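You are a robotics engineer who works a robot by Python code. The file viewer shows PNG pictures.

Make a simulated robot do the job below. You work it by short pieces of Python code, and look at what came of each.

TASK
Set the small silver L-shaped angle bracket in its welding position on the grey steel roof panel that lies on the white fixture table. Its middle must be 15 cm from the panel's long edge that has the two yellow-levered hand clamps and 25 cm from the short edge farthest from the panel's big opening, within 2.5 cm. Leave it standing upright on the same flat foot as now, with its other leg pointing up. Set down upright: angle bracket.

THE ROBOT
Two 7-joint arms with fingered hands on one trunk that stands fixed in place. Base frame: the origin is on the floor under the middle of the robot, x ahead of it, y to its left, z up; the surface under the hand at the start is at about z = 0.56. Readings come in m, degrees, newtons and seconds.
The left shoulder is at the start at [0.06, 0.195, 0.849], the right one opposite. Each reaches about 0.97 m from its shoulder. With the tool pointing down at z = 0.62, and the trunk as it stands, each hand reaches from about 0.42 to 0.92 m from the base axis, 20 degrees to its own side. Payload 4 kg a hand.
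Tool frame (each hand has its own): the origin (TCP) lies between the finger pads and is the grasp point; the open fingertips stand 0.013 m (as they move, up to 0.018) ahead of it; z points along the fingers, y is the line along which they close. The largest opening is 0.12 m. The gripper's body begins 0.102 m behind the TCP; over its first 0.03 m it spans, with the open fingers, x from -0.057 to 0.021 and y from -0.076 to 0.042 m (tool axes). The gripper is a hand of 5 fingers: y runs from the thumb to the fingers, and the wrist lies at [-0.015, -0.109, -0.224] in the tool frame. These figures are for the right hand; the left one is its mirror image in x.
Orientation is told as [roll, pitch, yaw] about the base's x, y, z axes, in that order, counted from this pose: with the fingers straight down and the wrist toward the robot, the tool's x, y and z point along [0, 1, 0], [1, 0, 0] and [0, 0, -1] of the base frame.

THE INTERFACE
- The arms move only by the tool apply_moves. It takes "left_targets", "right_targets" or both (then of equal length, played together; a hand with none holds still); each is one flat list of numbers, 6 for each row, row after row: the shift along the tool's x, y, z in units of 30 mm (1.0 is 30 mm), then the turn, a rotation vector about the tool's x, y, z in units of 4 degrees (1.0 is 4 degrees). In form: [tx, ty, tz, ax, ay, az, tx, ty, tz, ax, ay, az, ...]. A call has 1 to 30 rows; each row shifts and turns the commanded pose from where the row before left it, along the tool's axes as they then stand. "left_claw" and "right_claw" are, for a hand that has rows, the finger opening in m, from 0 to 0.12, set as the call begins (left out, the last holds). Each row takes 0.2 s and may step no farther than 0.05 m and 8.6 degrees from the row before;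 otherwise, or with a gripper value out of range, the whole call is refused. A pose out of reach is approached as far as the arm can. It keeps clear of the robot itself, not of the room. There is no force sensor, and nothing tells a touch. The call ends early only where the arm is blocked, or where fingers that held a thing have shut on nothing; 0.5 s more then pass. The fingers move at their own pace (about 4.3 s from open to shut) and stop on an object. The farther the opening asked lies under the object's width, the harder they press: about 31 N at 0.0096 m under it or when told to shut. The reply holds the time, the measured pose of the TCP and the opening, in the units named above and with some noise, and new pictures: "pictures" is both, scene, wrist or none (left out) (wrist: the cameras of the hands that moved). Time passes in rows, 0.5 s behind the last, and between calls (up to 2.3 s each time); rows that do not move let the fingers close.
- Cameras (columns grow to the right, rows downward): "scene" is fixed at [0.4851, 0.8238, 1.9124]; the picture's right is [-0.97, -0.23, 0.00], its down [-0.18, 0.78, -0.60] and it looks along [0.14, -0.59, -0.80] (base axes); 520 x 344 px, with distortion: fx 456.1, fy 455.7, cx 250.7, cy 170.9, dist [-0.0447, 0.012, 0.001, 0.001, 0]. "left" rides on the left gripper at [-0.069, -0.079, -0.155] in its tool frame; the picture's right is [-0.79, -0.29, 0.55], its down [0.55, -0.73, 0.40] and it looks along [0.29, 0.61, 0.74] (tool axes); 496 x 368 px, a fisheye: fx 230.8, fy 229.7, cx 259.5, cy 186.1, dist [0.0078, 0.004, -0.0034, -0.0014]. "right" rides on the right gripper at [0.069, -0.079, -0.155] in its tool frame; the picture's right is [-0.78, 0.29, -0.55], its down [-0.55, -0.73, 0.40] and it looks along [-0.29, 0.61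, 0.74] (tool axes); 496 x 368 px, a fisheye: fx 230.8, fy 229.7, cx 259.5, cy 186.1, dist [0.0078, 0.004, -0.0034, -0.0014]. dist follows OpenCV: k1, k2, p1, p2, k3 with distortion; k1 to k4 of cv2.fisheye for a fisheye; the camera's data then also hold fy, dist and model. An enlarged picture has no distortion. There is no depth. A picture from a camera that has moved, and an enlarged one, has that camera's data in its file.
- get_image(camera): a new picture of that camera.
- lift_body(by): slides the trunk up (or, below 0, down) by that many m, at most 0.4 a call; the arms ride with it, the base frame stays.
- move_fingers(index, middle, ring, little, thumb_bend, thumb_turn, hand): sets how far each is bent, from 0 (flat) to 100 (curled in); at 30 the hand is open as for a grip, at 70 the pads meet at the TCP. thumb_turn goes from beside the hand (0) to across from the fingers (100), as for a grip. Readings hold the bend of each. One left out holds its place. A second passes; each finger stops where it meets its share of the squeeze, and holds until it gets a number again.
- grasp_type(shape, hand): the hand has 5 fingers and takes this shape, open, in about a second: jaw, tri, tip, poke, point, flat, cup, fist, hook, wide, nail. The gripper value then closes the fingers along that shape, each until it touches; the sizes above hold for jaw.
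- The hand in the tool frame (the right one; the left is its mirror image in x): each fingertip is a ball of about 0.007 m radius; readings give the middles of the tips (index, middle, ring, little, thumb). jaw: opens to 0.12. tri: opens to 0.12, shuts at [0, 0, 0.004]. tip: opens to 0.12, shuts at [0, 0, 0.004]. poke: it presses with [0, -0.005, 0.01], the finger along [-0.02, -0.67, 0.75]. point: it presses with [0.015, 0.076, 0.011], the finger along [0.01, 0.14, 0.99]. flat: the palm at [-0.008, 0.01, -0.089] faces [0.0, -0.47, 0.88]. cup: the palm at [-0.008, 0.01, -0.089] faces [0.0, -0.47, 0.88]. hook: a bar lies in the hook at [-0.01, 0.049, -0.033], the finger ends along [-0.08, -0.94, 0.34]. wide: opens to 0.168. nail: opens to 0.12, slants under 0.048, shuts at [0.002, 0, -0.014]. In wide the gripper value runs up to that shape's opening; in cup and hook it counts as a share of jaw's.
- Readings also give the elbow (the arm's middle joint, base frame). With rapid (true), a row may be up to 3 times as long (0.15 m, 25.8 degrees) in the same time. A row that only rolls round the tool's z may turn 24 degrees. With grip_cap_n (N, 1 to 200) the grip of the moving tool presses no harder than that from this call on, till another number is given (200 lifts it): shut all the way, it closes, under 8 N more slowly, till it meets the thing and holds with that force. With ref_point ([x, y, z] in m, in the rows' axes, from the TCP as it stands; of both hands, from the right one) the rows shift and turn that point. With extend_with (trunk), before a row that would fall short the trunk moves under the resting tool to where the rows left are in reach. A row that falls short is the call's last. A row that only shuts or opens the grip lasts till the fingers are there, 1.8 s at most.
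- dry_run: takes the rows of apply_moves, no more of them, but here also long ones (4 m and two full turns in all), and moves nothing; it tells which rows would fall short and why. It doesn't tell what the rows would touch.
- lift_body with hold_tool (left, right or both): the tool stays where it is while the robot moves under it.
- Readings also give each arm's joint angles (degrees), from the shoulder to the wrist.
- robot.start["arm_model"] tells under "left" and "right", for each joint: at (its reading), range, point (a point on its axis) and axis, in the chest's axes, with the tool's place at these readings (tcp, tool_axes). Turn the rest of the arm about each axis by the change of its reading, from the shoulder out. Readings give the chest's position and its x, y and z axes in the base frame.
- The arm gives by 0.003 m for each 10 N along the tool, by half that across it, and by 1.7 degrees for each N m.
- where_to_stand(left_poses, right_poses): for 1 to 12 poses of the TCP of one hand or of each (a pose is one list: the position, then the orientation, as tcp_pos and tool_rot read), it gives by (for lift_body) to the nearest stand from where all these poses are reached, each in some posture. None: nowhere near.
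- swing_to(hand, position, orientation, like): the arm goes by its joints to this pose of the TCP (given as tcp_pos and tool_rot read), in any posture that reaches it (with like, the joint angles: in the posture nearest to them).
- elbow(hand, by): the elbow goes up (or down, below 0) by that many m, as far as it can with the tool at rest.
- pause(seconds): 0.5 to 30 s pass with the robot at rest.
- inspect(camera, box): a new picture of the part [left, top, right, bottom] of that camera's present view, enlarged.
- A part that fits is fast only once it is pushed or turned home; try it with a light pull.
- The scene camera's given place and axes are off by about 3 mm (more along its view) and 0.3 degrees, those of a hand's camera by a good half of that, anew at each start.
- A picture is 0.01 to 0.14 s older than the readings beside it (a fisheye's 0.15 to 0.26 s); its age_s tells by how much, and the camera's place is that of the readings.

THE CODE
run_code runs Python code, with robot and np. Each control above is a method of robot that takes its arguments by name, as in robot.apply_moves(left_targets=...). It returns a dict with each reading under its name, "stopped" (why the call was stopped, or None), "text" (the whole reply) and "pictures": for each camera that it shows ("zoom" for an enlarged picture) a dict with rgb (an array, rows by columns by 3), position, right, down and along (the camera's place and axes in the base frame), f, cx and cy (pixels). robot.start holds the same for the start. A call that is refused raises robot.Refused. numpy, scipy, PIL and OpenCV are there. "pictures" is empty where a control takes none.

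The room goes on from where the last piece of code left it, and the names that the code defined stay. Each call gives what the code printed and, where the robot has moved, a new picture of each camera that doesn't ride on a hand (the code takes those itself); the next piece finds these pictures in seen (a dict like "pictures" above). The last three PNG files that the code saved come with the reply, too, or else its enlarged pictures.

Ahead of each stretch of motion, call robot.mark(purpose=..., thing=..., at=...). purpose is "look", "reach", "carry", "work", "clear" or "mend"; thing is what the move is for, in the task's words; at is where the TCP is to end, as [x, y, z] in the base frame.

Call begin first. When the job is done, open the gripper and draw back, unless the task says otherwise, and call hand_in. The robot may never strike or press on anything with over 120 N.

Request:
begin()

```text
The code runs in /workdir/runs/start0.
t: 0.0
left_tcp_pos: [0.4845, 0.3122, 1.1292]
left_tool_rot: [-0.1, 0.1, 0.0]
left_width: 0.1195
left_shape: jaw
left_bend: [30.0, 30.0, 30.0, 30.0, 30.0, 97.0]
left_fingertips: [[-0.0058, 0.0669, 0.005], [0.0115, 0.0667, 0.0053], [0.028, 0.068, 0.0001], [0.043, 0.069, -0.018], [0.0, -0.0667, 0.0024]]
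left_joint angles: [3.5, -7.2, 19.2, 80.2, -24.1, 74.7, 9.2]
left_elbow: [0.0497, 0.3018, 1.1875]
right_tcp_pos: [0.479, -0.0995, 1.117]
right_tool_rot: [0.0, 0.1, 0.0]
right_width: 0.1195
right_shape: jaw
right_bend: [30.0, 30.0, 30.0, 30.0, 30.0, 97.0]
right_fingertips: [[0.006, 0.0671, 0.0052], [-0.0112, 0.0668, 0.0049], [-0.028, 0.0682, -0.0004], [-0.0432, 0.0695, -0.018], [-0.0004, -0.0667, 0.0018]]
right_joint angles: [-37.1, 0.0, 8.4, 89.3, -39.5, 77.5, 43.1]
right_elbow: [0.0845, -0.2899, 1.1861]
trunk travel left (down, up): [-0.271, 0.319]
chest position: [0.0007, 0.001, 0.8475]
chest axes: [[1.0, -0.0002, -0.0009], [0.0002, 1.0, -0.0004], [0.0009, 0.0004, 1.0]]
at 0 s; pictures: scene
```

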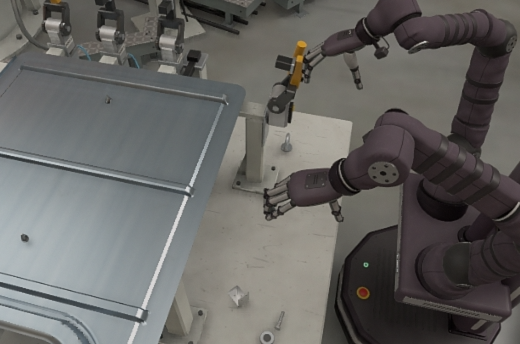

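```python
from PIL import Image
import cv2
print(robot.start.keys())
for k,v in robot.start.items():
    if k not in('pictures','text'): print(k,v)
p=robot.start['pictures']['scene']
print({k:v for k,v in p.items() if k!='rgb'})
def sv(rgb,name,s=2):
    im=Image.fromarray(np.asarray(rgb).astype(np.uint8)); im=im.resize((int(im.width*s),int(im.height*s)),Image.LANCZOS); im.save(name)
sv(p['rgb'],'scene.png',2.5)
L=robot.get_image(camera='left'); R=robot.get_image(camera='right')
sv(L['pictures']['left']['rgb'],'l.png'); sv(R['pictures']['right']['rgb'],'r.png')
print(L['text'])
print({k:v for k,v in L['pictures']['left'].items() if k!='rgb'})
```

```text
dict_keys(['stopped', 'text', 't', 'left_tcp_pos', 'left_tool_rot', 'left_width', 'left_shape', 'left_bend', 'left_fingertips', 'left_joint angles', 'left_elbow', 'right_tcp_pos', 'right_tool_rot', 'right_width', 'right_shape', 'right_bend', 'right_fingertips', 'right_joint angles', 'right_elbow', 'trunk travel left (down, up)', 'chest position', 'chest axes', 'pictures', 'arm_model'])
stopped None
t 0.0
left_tcp_pos [0.4845, 0.3122, 1.1292]
left_tool_rot [-0.1, 0.1, 0.0]
left_width 0.1195
left_shape jaw
left_bend [30.0, 30.0, 30.0, 30.0, 30.0, 97.0]
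left_fingertips [[-0.0058, 0.0669, 0.005], [0.0115, 0.0667, 0.0053], [0.028, 0.068, 0.0001], [0.043, 0.069, -0.018], [0.0, -0.0667, 0.0024]]
left_joint angles [3.5, -7.2, 19.2, 80.2, -24.1, 74.7, 9.2]
left_elbow [0.0497, 0.3018, 1.1875]
right_tcp_pos [0.479, -0.0995, 1.117]
right_tool_rot [0.0, 0.1, 0.0]
right_width 0.1195
right_shape jaw
right_bend [30.0, 30.0, 30.0, 30.0, 30.0, 97.0]
right_fingertips [[0.006, 0.0671, 0.0052], [-0.0112, 0.0668, 0.0049], [-0.028, 0.0682, -0.0004], [-0.0432, 0.0695, -0.018], [-0.0004, -0.0667, 0.0018]]
right_joint angles [-37.1, 0.0, 8.4, 89.3, -39.5, 77.5, 43.1]
right_elbow [0.0845, -0.2899, 1.1861]
trunk travel left (down, up) [-0.271, 0.319]
chest position [0.0007, 0.001, 0.8475]
chest axes [[1.0, -0.0002, -0.0009], [0.0002, 1.0, -0.0004], [0.0009, 0.0004, 1.0]]
arm_model {'left': {'at': [3.45, -7.21, 19.22, 80.16, -24.13, 74.65, 9.23], 'range': [[-129.0, 129.0], [-84.0, 118.0], [-147.0, 147.0], [2.0, 147.0], [-164.0, 164.0], [-115.0, 115.0], [-172.0, 172.0]], 'point': [[0.0594, 0.1374, -0.1557], [0.0592, 0.1943, 0.0004], [0.0459, 0.2295, 0.0992], [0.0507, 0.3035, 0.3374], [0.1439, 0.2996, 0.4118], [0.3733, 0.3264, 0.5052], [0.4155, 0.3264, 0.4493]], 'axis': [[-0.0009, 0.3426, 0.9395], [-0.0599, 0.9378, -0.342], [0.1262, -0.3327, -0.9346], [0.2694, 0.9182, -0.2905], [-0.9191, 0.155, -0.3622], [0.1283, 0.987, 0.097], [-0.6025, -0.0001, 0.7982]], 'slides': [False, False, False, False, False, False, False], 'tcp': [0.4821, 0.3114, 0.2816], 'tool_axes': [[0.0002, 1.0, 0.0003], [1.0, -0.0002, 0.0008], [0.0008, 0.0003, -1.0]]}, 'right': {'at': [-37.12, 0.02, 8.45, 89.31, -39.49, 77.47, 43.06], 'range': [[-129.0, 129.0], [-84.0, 118.0], [-147.0, 147.0], [2.0, 147.0], [-164.0, 164.0], [-115.0, 115.0], [-172.0, 172.0]], 'point': [[0.0594, -0.1379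, -0.1558], [0.0592, -0.1949, 0.0003], [0.0591, -0.2312, 0.0995], [0.0854, -0.2905, 0.3404], [0.1642, -0.2283, 0.4048], [0.3679, -0.1154, 0.4932], [0.4101, -0.1153, 0.4373]], 'axis': [[0.0009, 0.3432, -0.9393], [-0.6038, 0.7489, 0.2731], [-0.0006, -0.343, 0.9393], [-0.7143, 0.6575, 0.2397], [0.6998, 0.6666, 0.2568], [-0.5455, 0.7307, -0.4105], [0.6021, 0.0009, -0.7984]], 'slides': [False, False, False, False, False, False, False], 'tcp': [0.4766, -0.1001, 0.2695], 'tool_axes': [[-0.0006, 1.0, 0.0008], [1.0, 0.0006, 0.0004], [0.0004, 0.0008, -1.0]]}}
{'position': array([0.4851, 0.8238, 1.9124]), 'right': array([-0.9739, -0.2268,  0.    ]), 'down': array([-0.1808,  0.7763, -0.6038]), 'along': array([ 0.1369, -0.5881, -0.7971]), 'f': 456.1, 'cx': 250.7, 'cy': 170.9, 'fy': 455.7, 'dist': array([-0.0447,  0.012 ,  0.001 ,  0.001 ,  0.    ]), 'model': 'radial', 'age_s': 0.048}
taken
{'position': array([0.4042, 0.2442, 1.2838]), 'right': array([-0.2922, -0.7847, -0.5467]), 'down': array([-0.7346,  0.5502, -0.397 ]), 'along': array([ 0.6123,  0.2856, -0.7372]), 'f': 230.8, 'cx': 259.5, 'cy': 186.1, 'fy': 229.7, 'dist': array([ 0.0078,  0.004 , -0.0034, -0.0014]), 'model': 'fisheye', 'age_s': 0.162}
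at 0 s; pictures: scene.png, l.png, r.png
```

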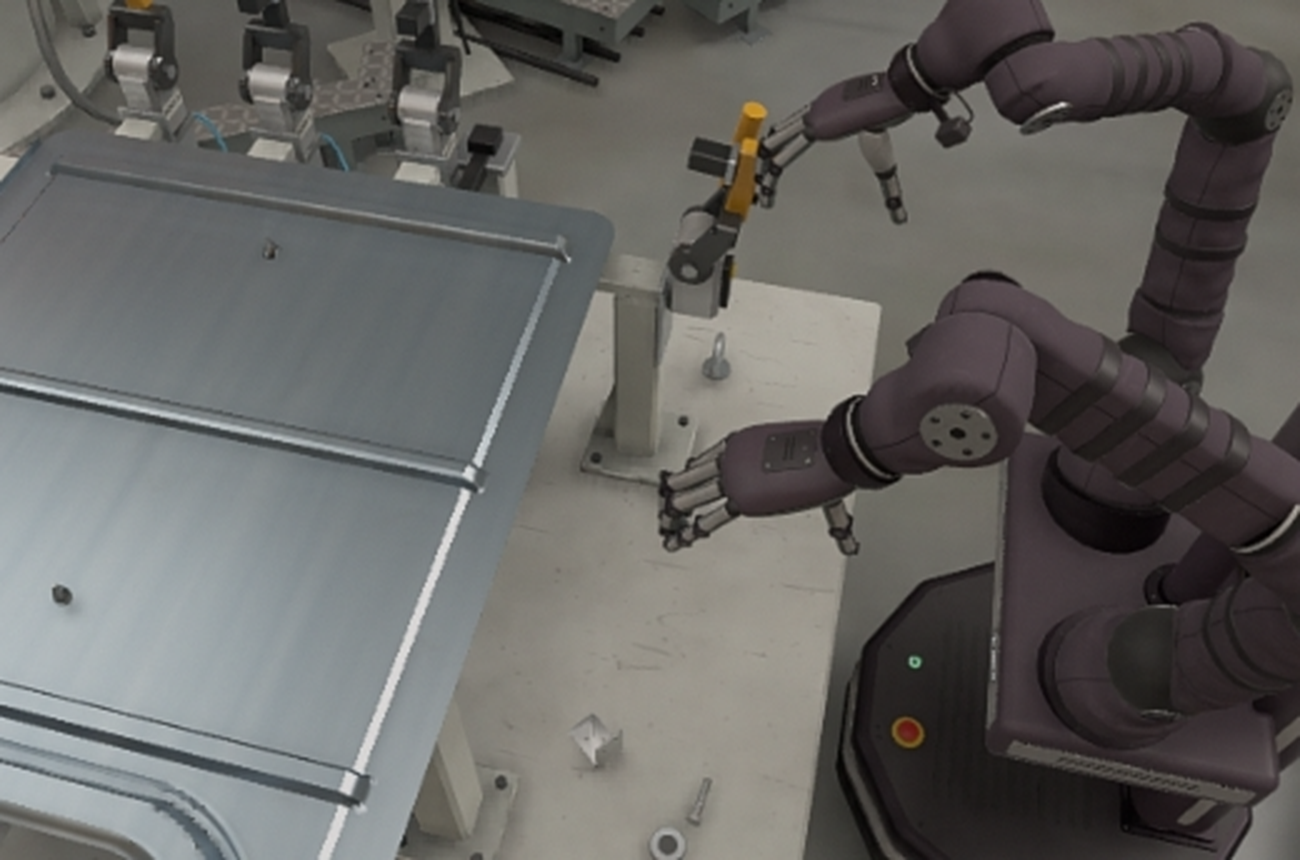

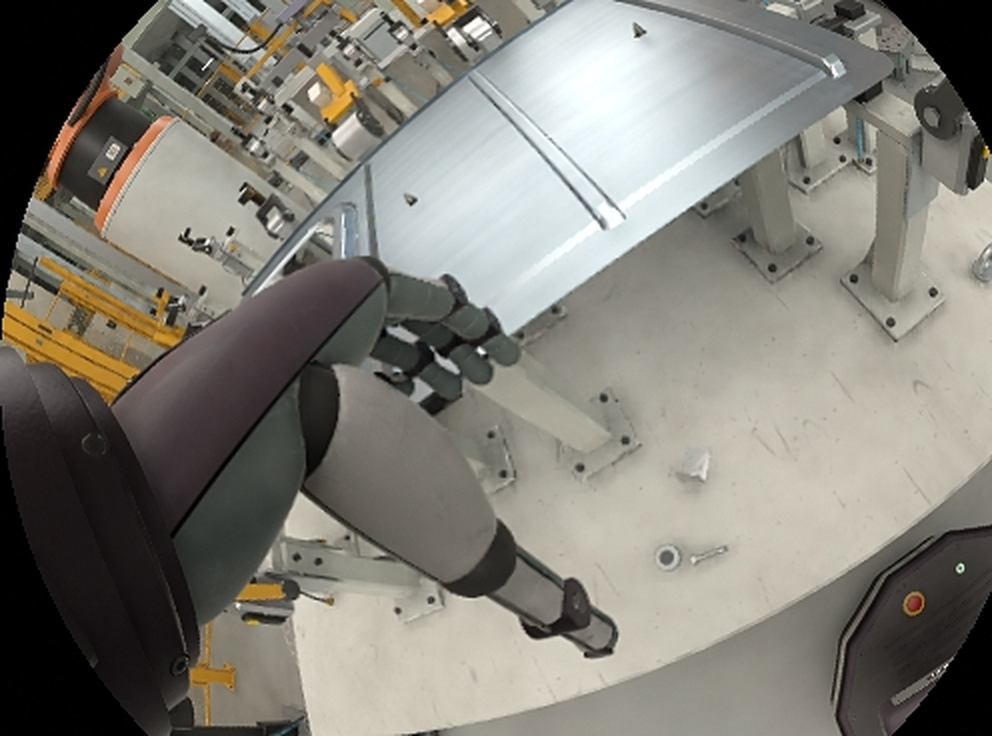

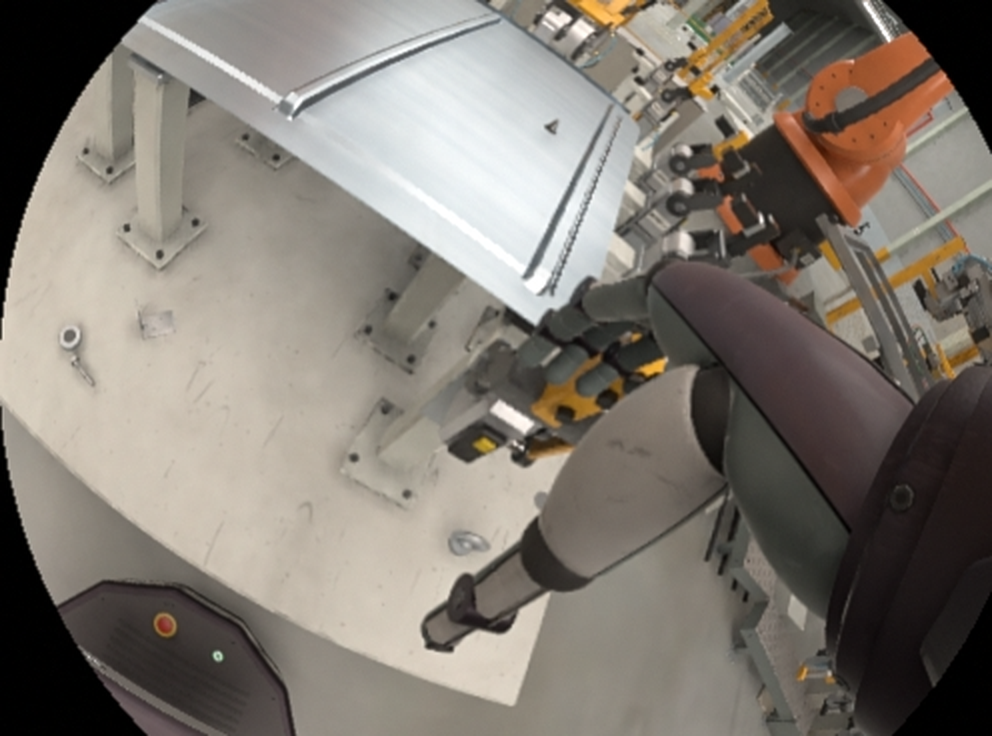

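```python
def zoom(cam,box,name,s=1.5):
    r=robot.inspect(camera=cam,box=box); p=r['pictures']['zoom']
    sv(p['rgb'],name,s); return p
zs=zoom('scene',[210,270,270,322],'zs.png',2)
print({k:v for k,v in zs.items() if k!='rgb'}, zs['rgb'].shape)
zl=zoom('left',[322,210,372,255],'zl.png',2)
print({k:v for k,v in zl.items() if k!='rgb'}, zl['rgb'].shape)
zr=zoom('right',[55,140,103,182],'zr.png',2)
print({k:v for k,v in zr.items() if k!='rgb'}, zr['rgb'].shape)
```

```text
{'position': array([0.4851, 0.8238, 1.9124]), 'right': array([-0.9739, -0.2268,  0.    ]), 'down': array([-0.1808,  0.7763, -0.6038]), 'along': array([ 0.1369, -0.5881, -0.7971]), 'f': 3008.9, 'cx': 331.1, 'cy': -655.2, 'age_s': 0.048} (347, 520, 3)
{'position': array([0.4042, 0.2442, 1.2838]), 'right': array([-0.2922, -0.7847, -0.5467]), 'down': array([-0.7346,  0.5502, -0.397 ]), 'along': array([ 0.6123,  0.2856, -0.7372]), 'f': 1850.3, 'cx': -515.8, 'cy': -162.9, 'age_s': 0.162} (496, 496, 3)
{'position': array([ 0.4001, -0.0302,  1.2706]), 'right': array([ 0.293 , -0.7843,  0.5469]), 'down': array([-0.7358, -0.5502, -0.3948]), 'along': array([ 0.6106, -0.2868, -0.7383]), 'f': 1141.6, 'cx': 1410.7, 'cy': 419.6, 'age_s': 0.197} (496, 496, 3)
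at 0 s; pictures: zs.png, zl.png, zr.png
```

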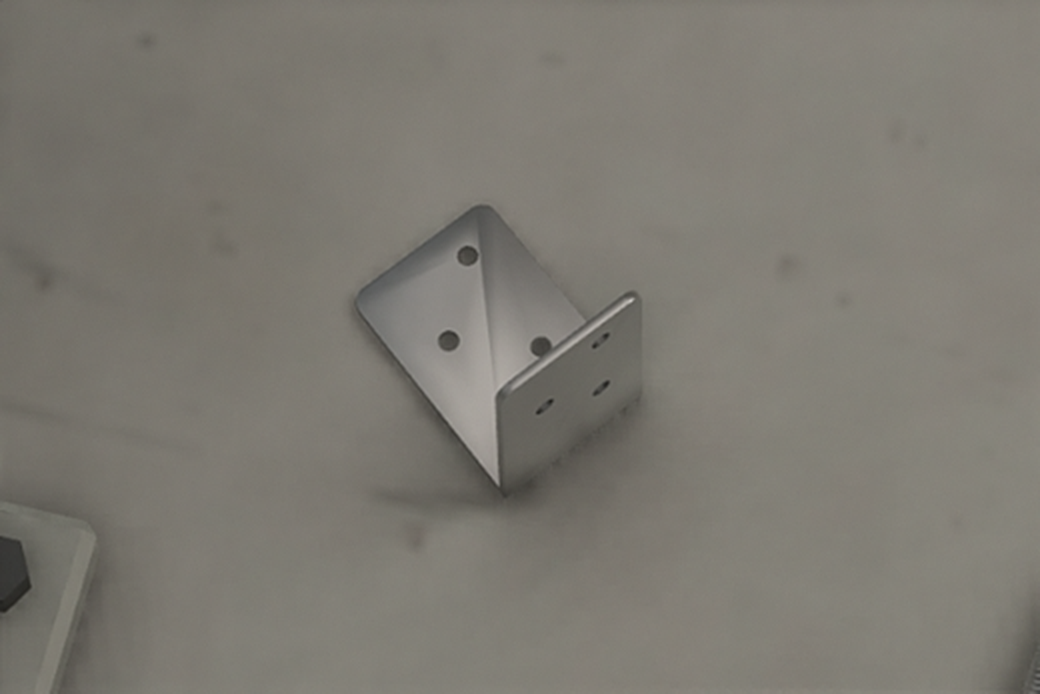

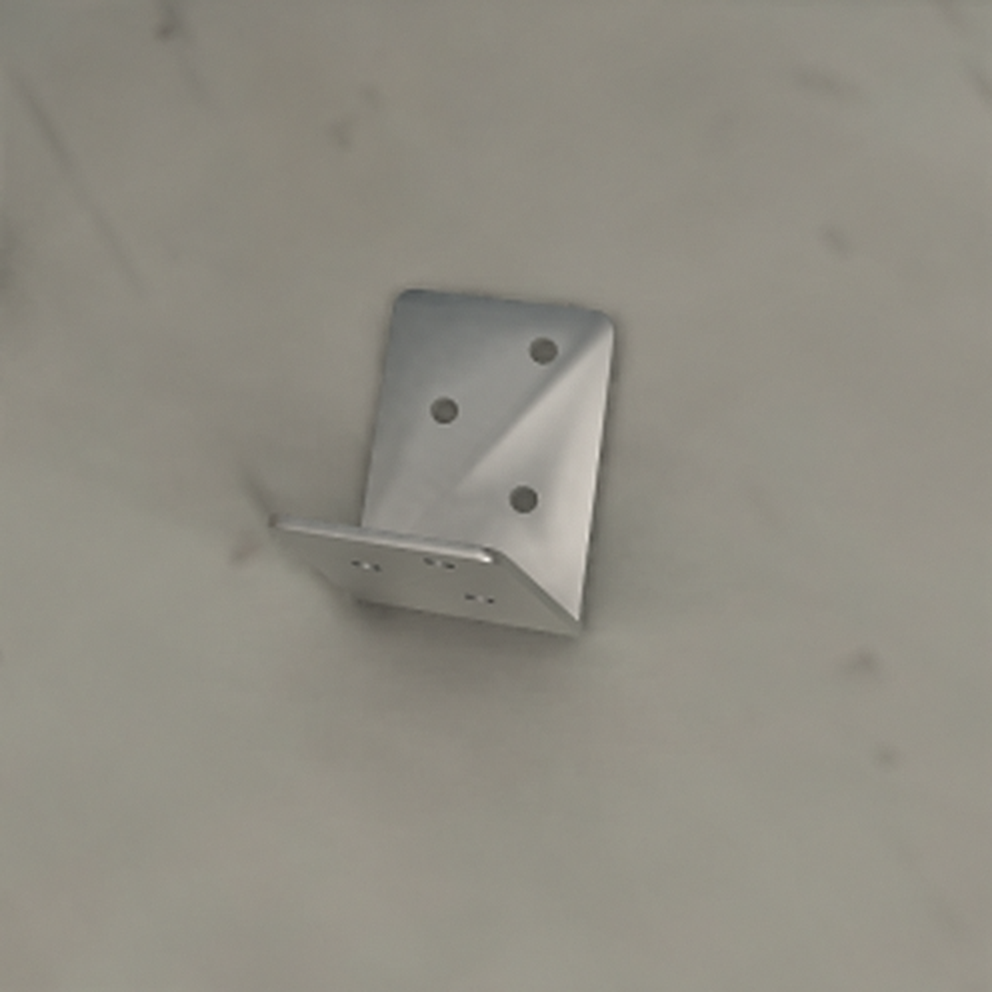

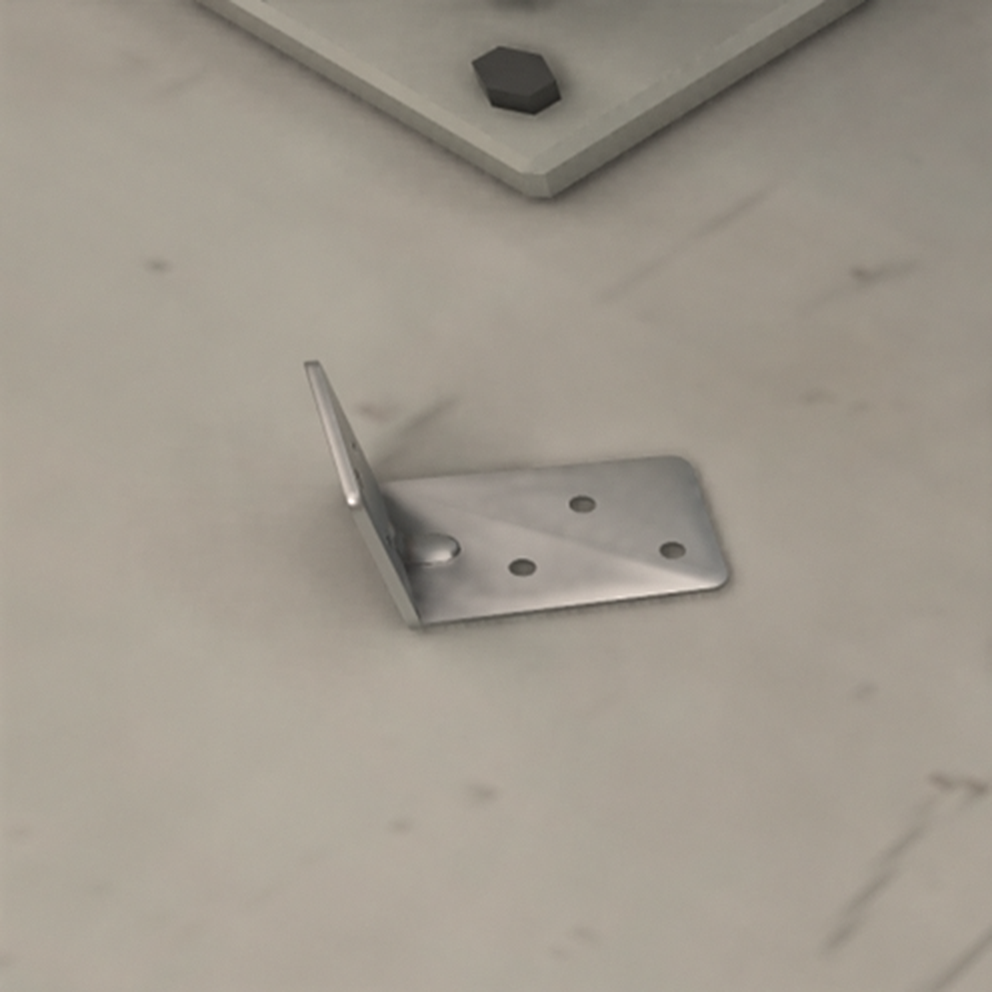

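```python
def ray(p,u,v,s=1):
    u=(u+0.5)/s-0.5; v=(v+0.5)/s-0.5
    fx=p['f']; fy=p.get('fy',fx)
    K=np.array([[fx,0,p['cx']],[0,fy,p['cy']],[0,0,1.]])
    pt=np.array([[[u,v]]],float)
    if p.get('model')=='fisheye': x,y=cv2.fisheye.undistortPoints(pt,K,np.array(p['dist']))[0,0]
    elif 'dist' in p: x,y=cv2.undistortPoints(pt,K,np.array(p['dist']))[0,0]
    else: x=(u-p['cx'])/fx; y=(v-p['cy'])/fy
    d=x*np.array(p['right'])+y*np.array(p['down'])+np.array(p['along'])
    return np.array(p['position']),d/np.linalg.norm(d)
def tri(*rs):
    A=np.zeros((3,3));b=np.zeros(3)
    for o,d in rs:
        M=np.eye(3)-np.outer(d,d);A+=M;b+=M@o
    X=np.linalg.solve(A,b)
    return X,[round(float(np.linalg.norm(np.cross(X-o,d))*1000),1) for o,d in rs]
def onz(r,z):
    o,d=r; return o+d*(z-o[2])/d[2]
def proj(p,X,s=1):
    X=np.asarray(X,float)-np.array(p['position'])
    c=np.array([X@p['right'],X@p['down'],X@p['along']])
    fx=p['f']; fy=p.get('fy',fx)
    K=np.array([[fx,0,p['cx']],[0,fy,p['cy']],[0,0,1.]])
    if p.get('model')=='fisheye': uv=cv2.fisheye.projectPoints(c.reshape(1,1,3),np.zeros(3),np.zeros(3),K,np.array(p['dist']))[0][0,0]
    elif 'dist' in p: uv=cv2.projectPoints(c.reshape(1,1,3),np.zeros(3),np.zeros(3),K,np.array(p['dist']))[0][0,0]
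    else: uv=np.array([fx*c[0]/c[2]+p['cx'],fy*c[1]/c[2]+p['cy']])
    return (uv+0.5)*s-0.5
np.set_printoptions(precision=4,suppress=True)
pts={'hole far':((467,256),(543,351),(672,550)),
'hole mid':((448,341),(444,410),(582,504)),
'hole near':((540,346),(523,499),(522,567)),
'top A(right)':((636,293),(490,553),(353,499)),
'top B(left)':((500,394),(273,519),(311,363)),
'foot A':((484,201),(615,312),(730,586)),
'foot B':((352,301),(398,287),(688,455)),
'heel A':((641,398),(579,635),(412,628))}
for k,(a,b,c) in pts.items():
    print(k,*tri(ray(zs,*a,2),ray(zl,*b,2),ray(zr,*c,2)), tri(ray(zl,*b,2),ray(zr,*c,2))[0])
z1=zoom('scene',[170,50,290,130],'z1.png',2)
z2=zoom('left',[380,0,470,80],'z2.png',2)
z3=zoom('right',[230,100,320,190],'z3.png',2)
```

```text
hole far [0.6569 0.2822 0.5471] [2.0, 2.7, 1.2] [0.654  0.2809 0.5525]
hole mid [0.6561 0.3036 0.5472] [2.1, 2.6, 1.1] [0.6532 0.3023 0.5524]
hole near [0.6345 0.2999 0.5473] [2.2, 2.8, 1.1] [0.6317 0.2987 0.5524]
top A(right) [0.6104 0.3052 0.6061] [1.6, 2.3, 1.1] [0.6083 0.3039 0.6105]
top B(left) [0.6343 0.3347 0.6041] [2.2, 2.4, 1.0] [0.6316 0.3333 0.6086]
foot A [0.6567 0.2673 0.5461] [1.8, 2.3, 1.1] [0.6537 0.266  0.5519]
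foot B [0.6814 0.2987 0.5463] [1.5, 2.3, 1.2] [0.6787 0.2973 0.5513]
heel A [0.6092 0.3051 0.5436] [1.8, 2.9, 1.4] [0.6066 0.3034 0.5497]
at 0 s; pictures: z1.png, z2.png, z3.png
```

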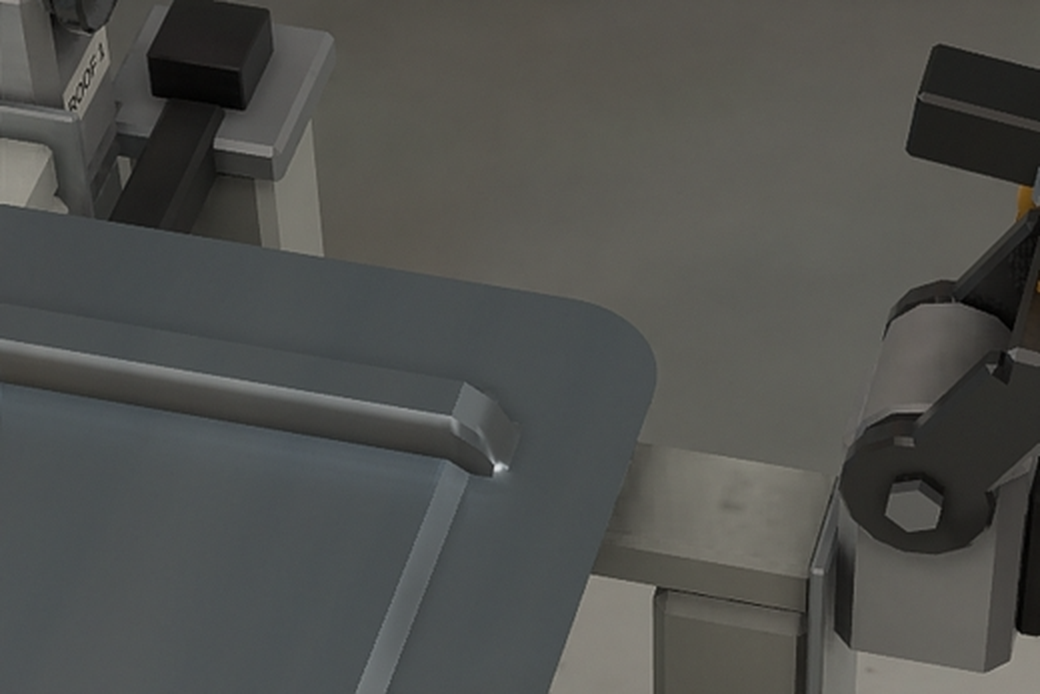

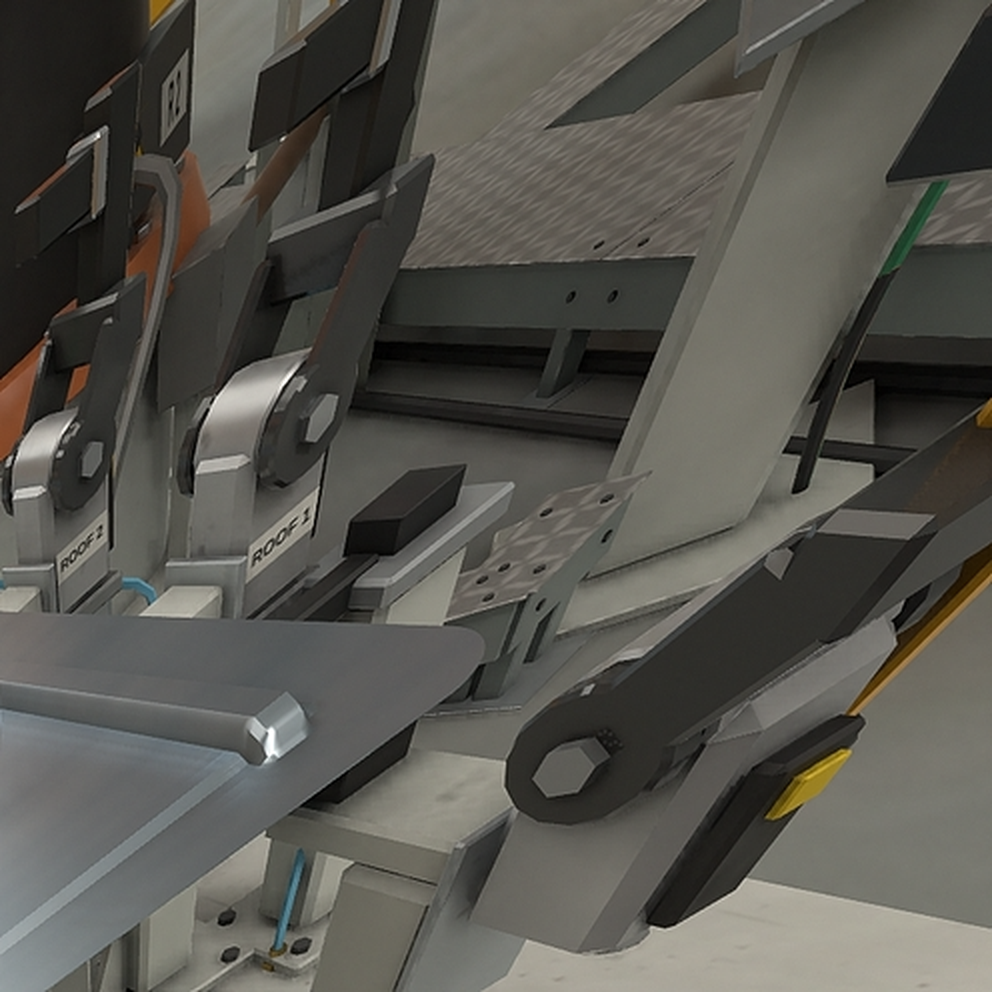

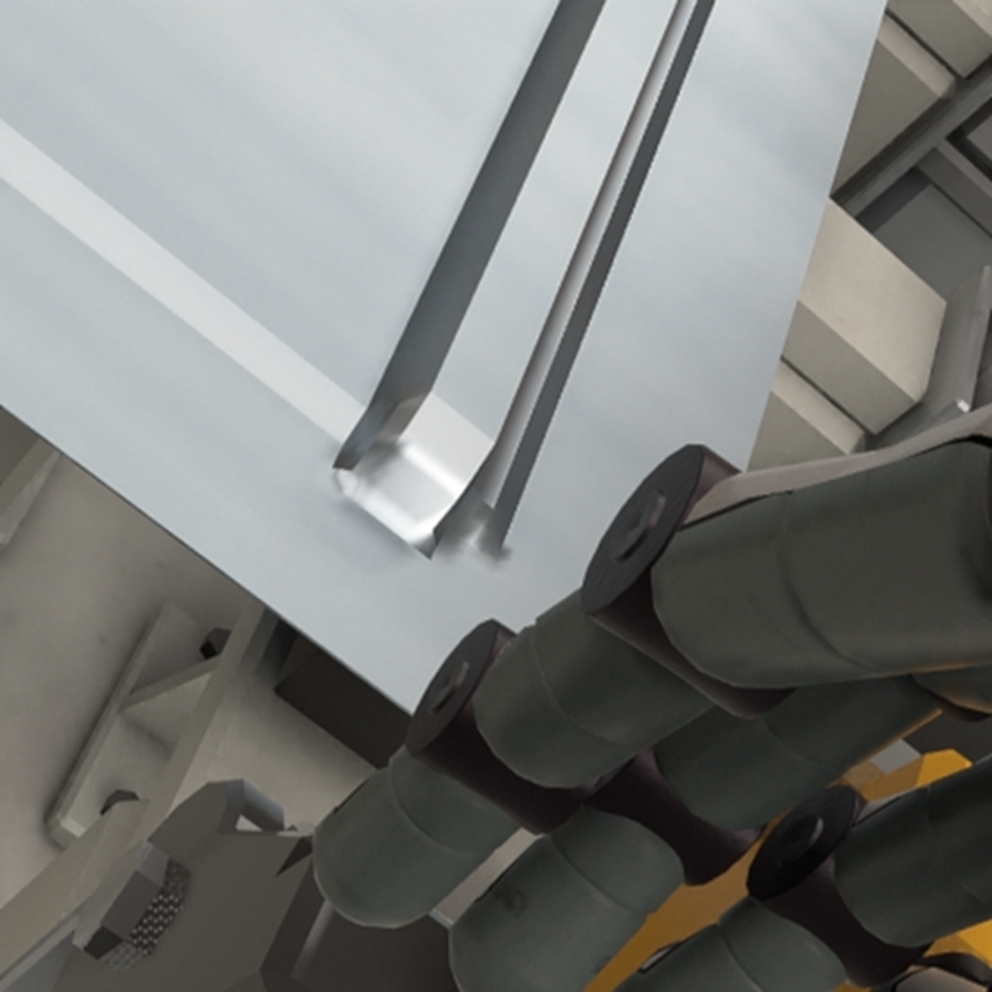

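```python
a=zoom('left',[90,240,240,350],'a.png',2)
b=zoom('left',[100,0,270,130],'b.png',2)
c=zoom('right',[230,0,390,130],'c.png',2)
```

```text
at 0 s; pictures: a.png, b.png, c.png
```

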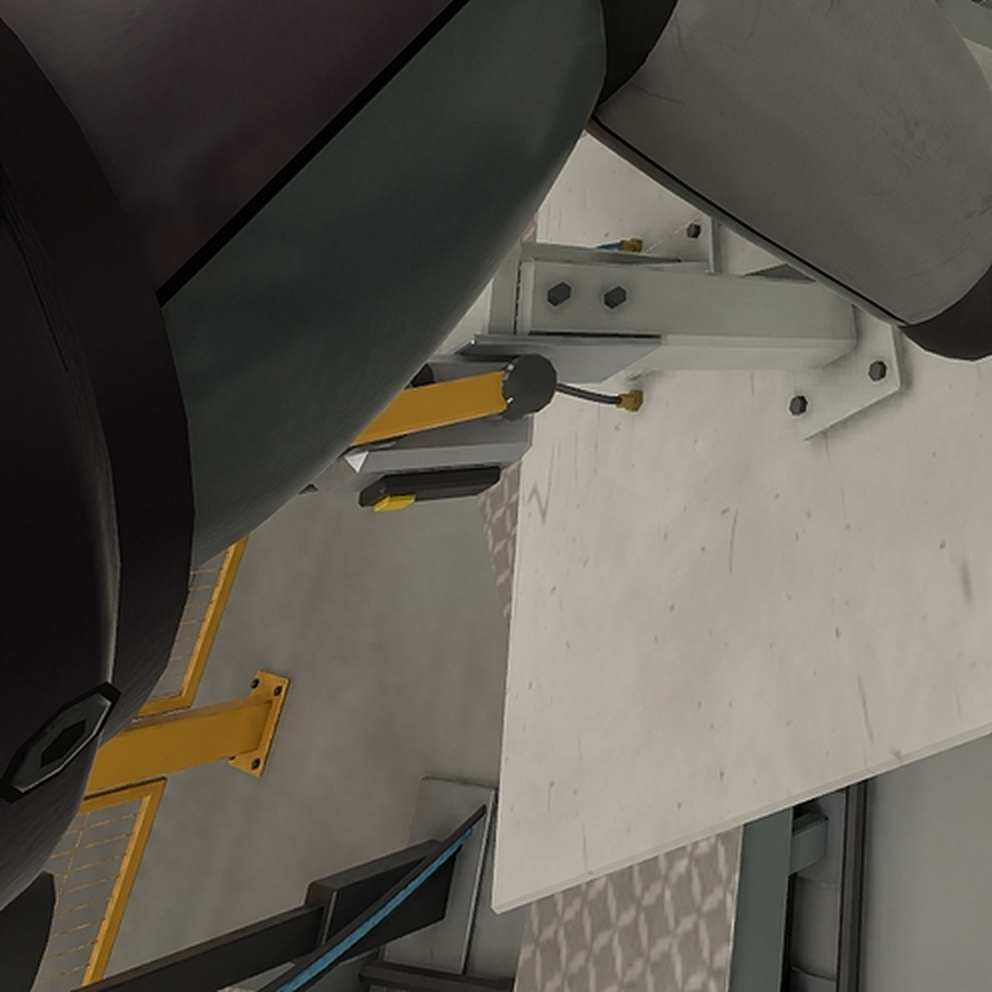

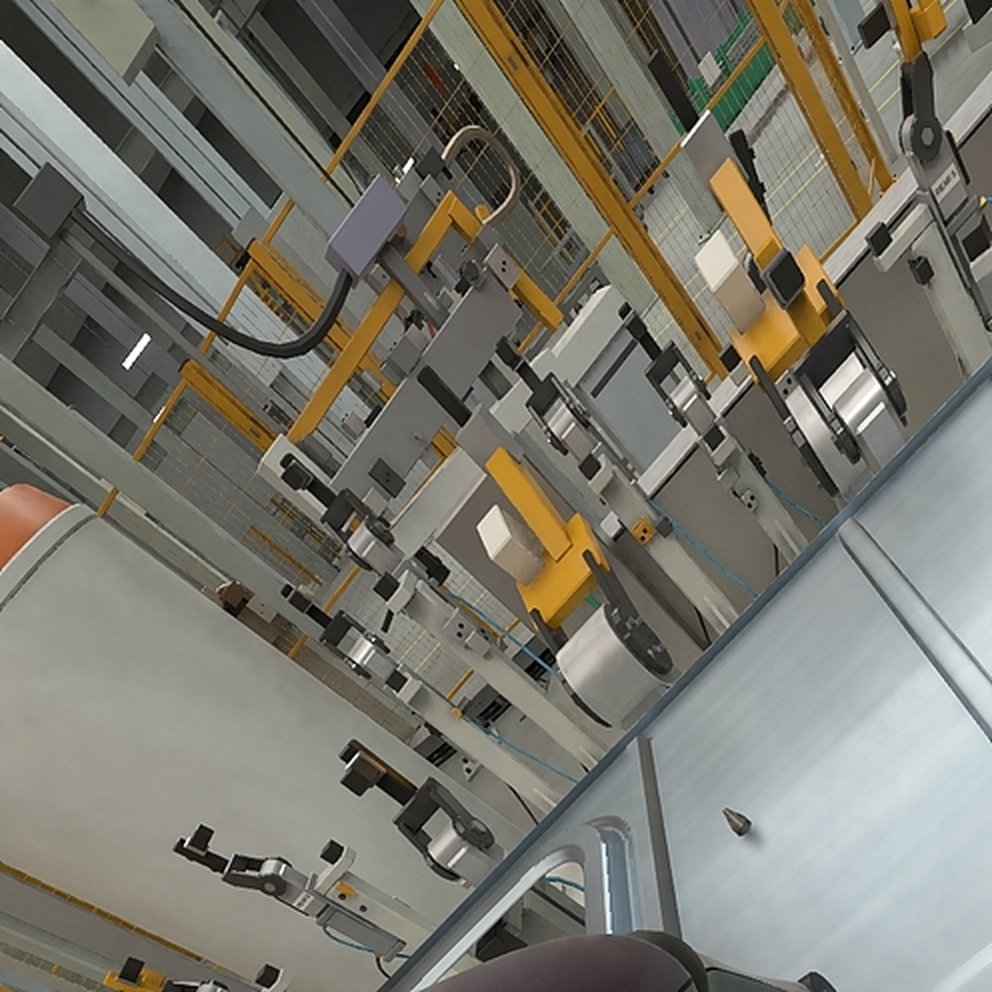

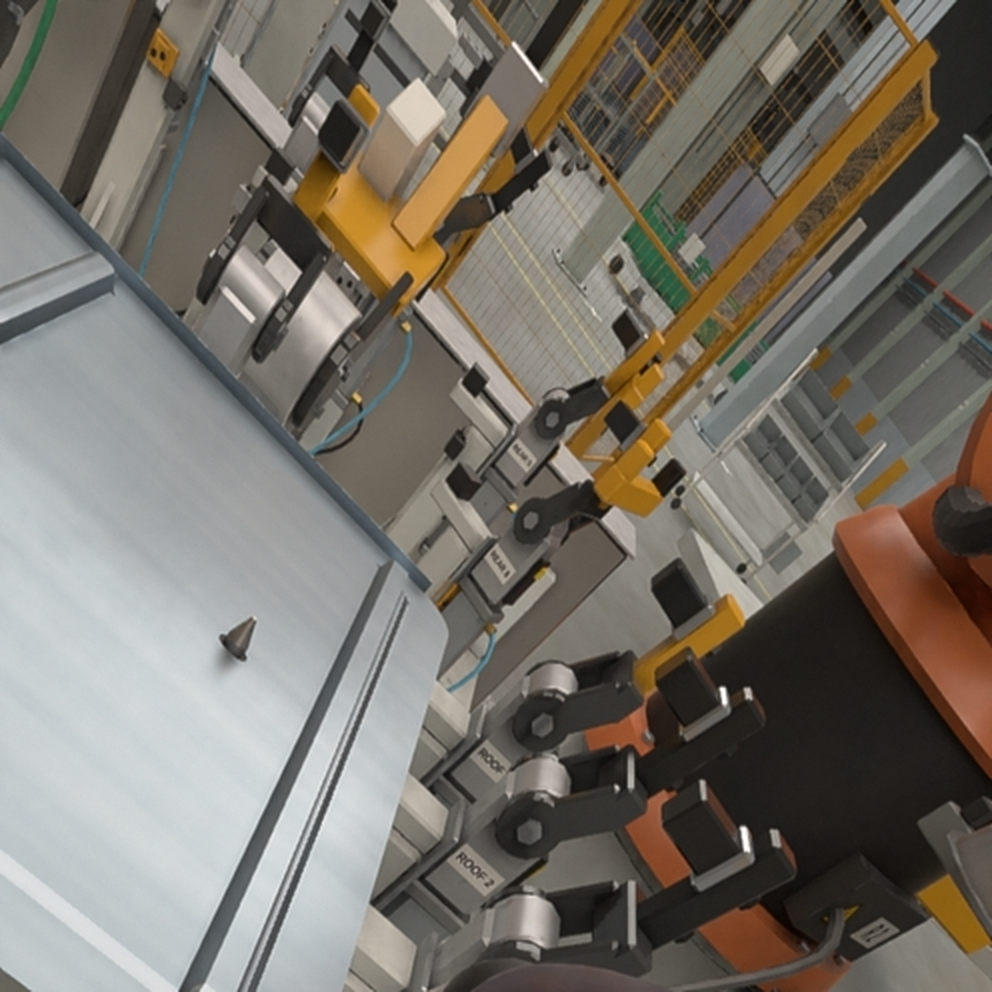

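```python
a=zoom('right',[200,150,330,250],'a.png',2)
b=zoom('scene',[230,20,350,140],'b.png',2)
c=zoom('left',[420,0,496,140],'c.png',2)
ca,cb,cc=a,b,c
```

```text
at 0 s; pictures: a.png, b.png, c.png
```

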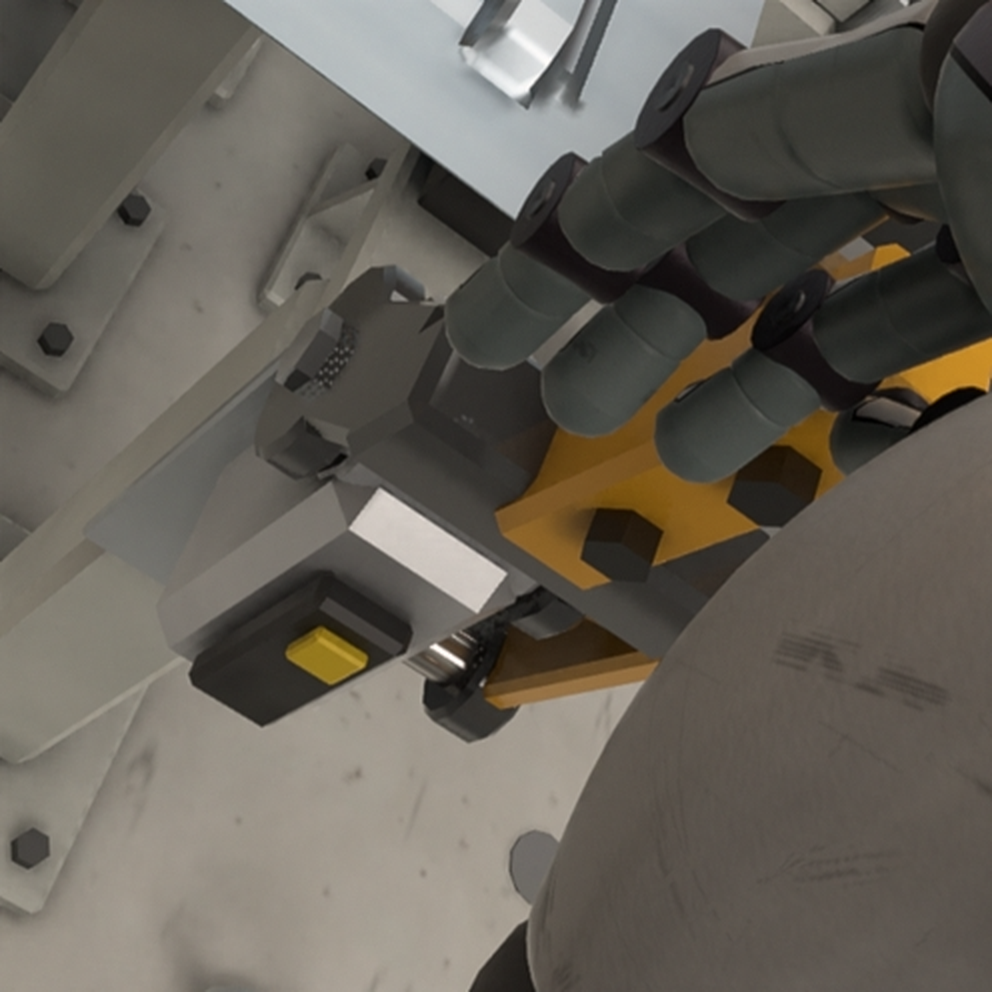

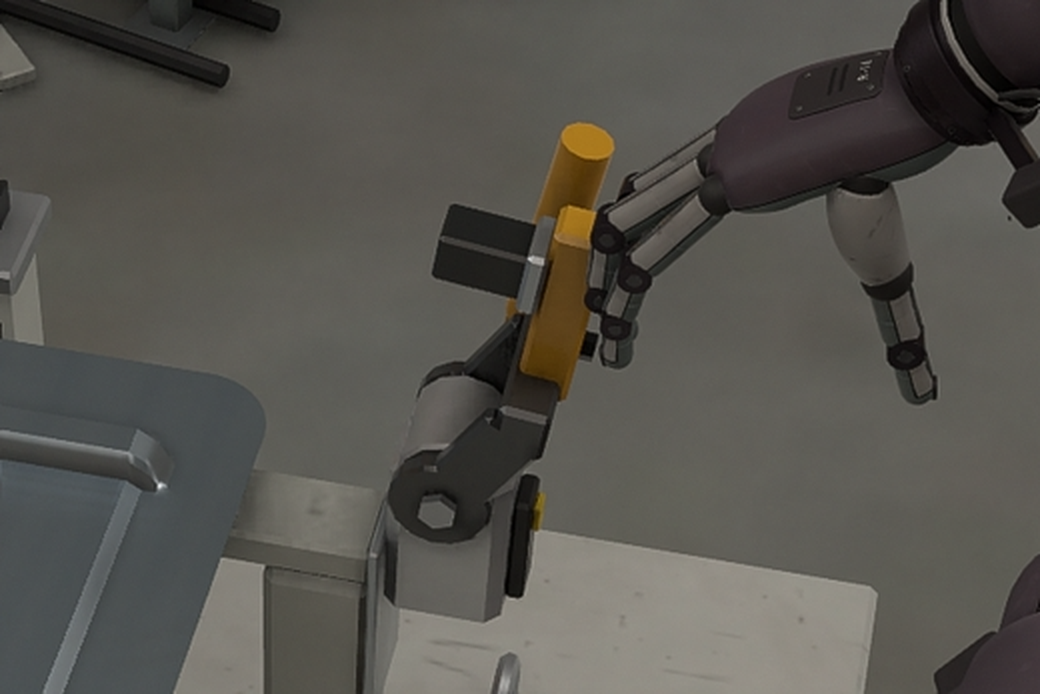

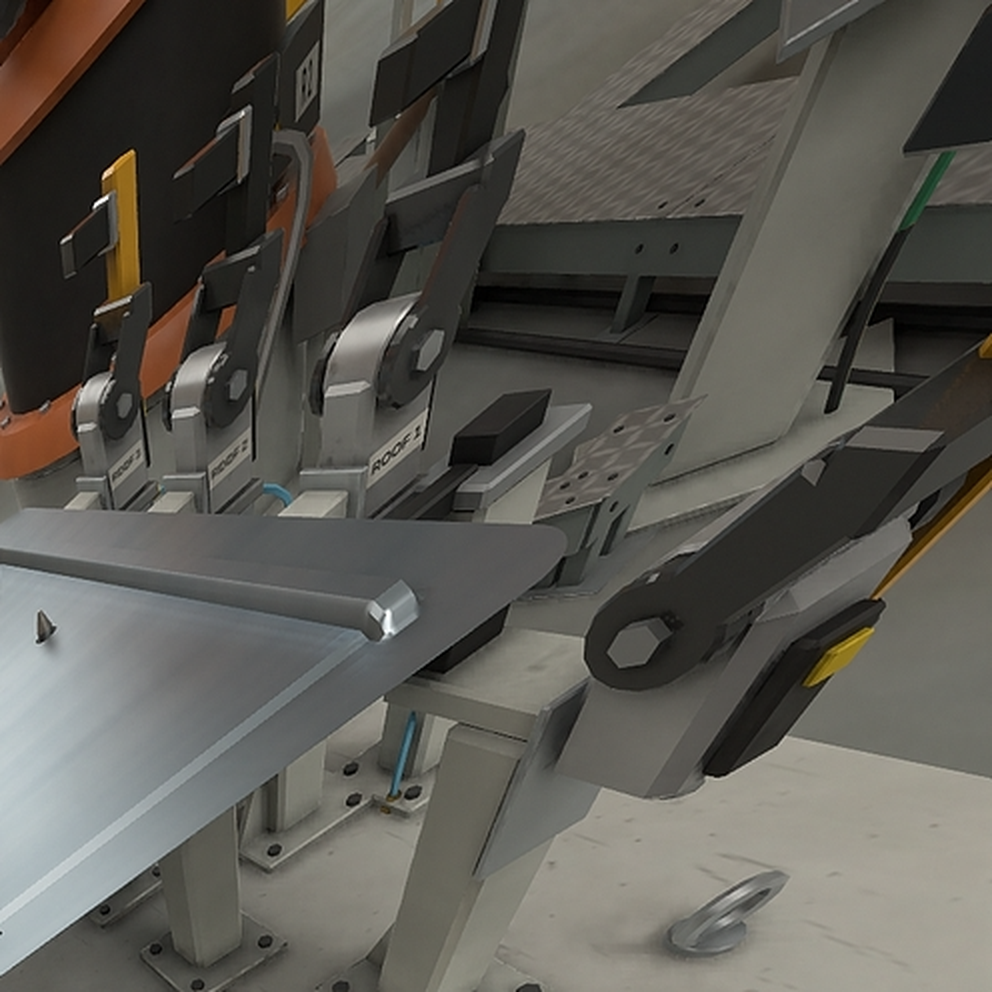

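```python
ps=zoom('scene',[60,60,260,210],'a.png',2)
pl=zoom('left',[280,0,440,125],'b.png',2)
pr=zoom('right',[130,20,310,170],'c.png',2)
```

```text
at 0 s; pictures: a.png, b.png, c.png
```

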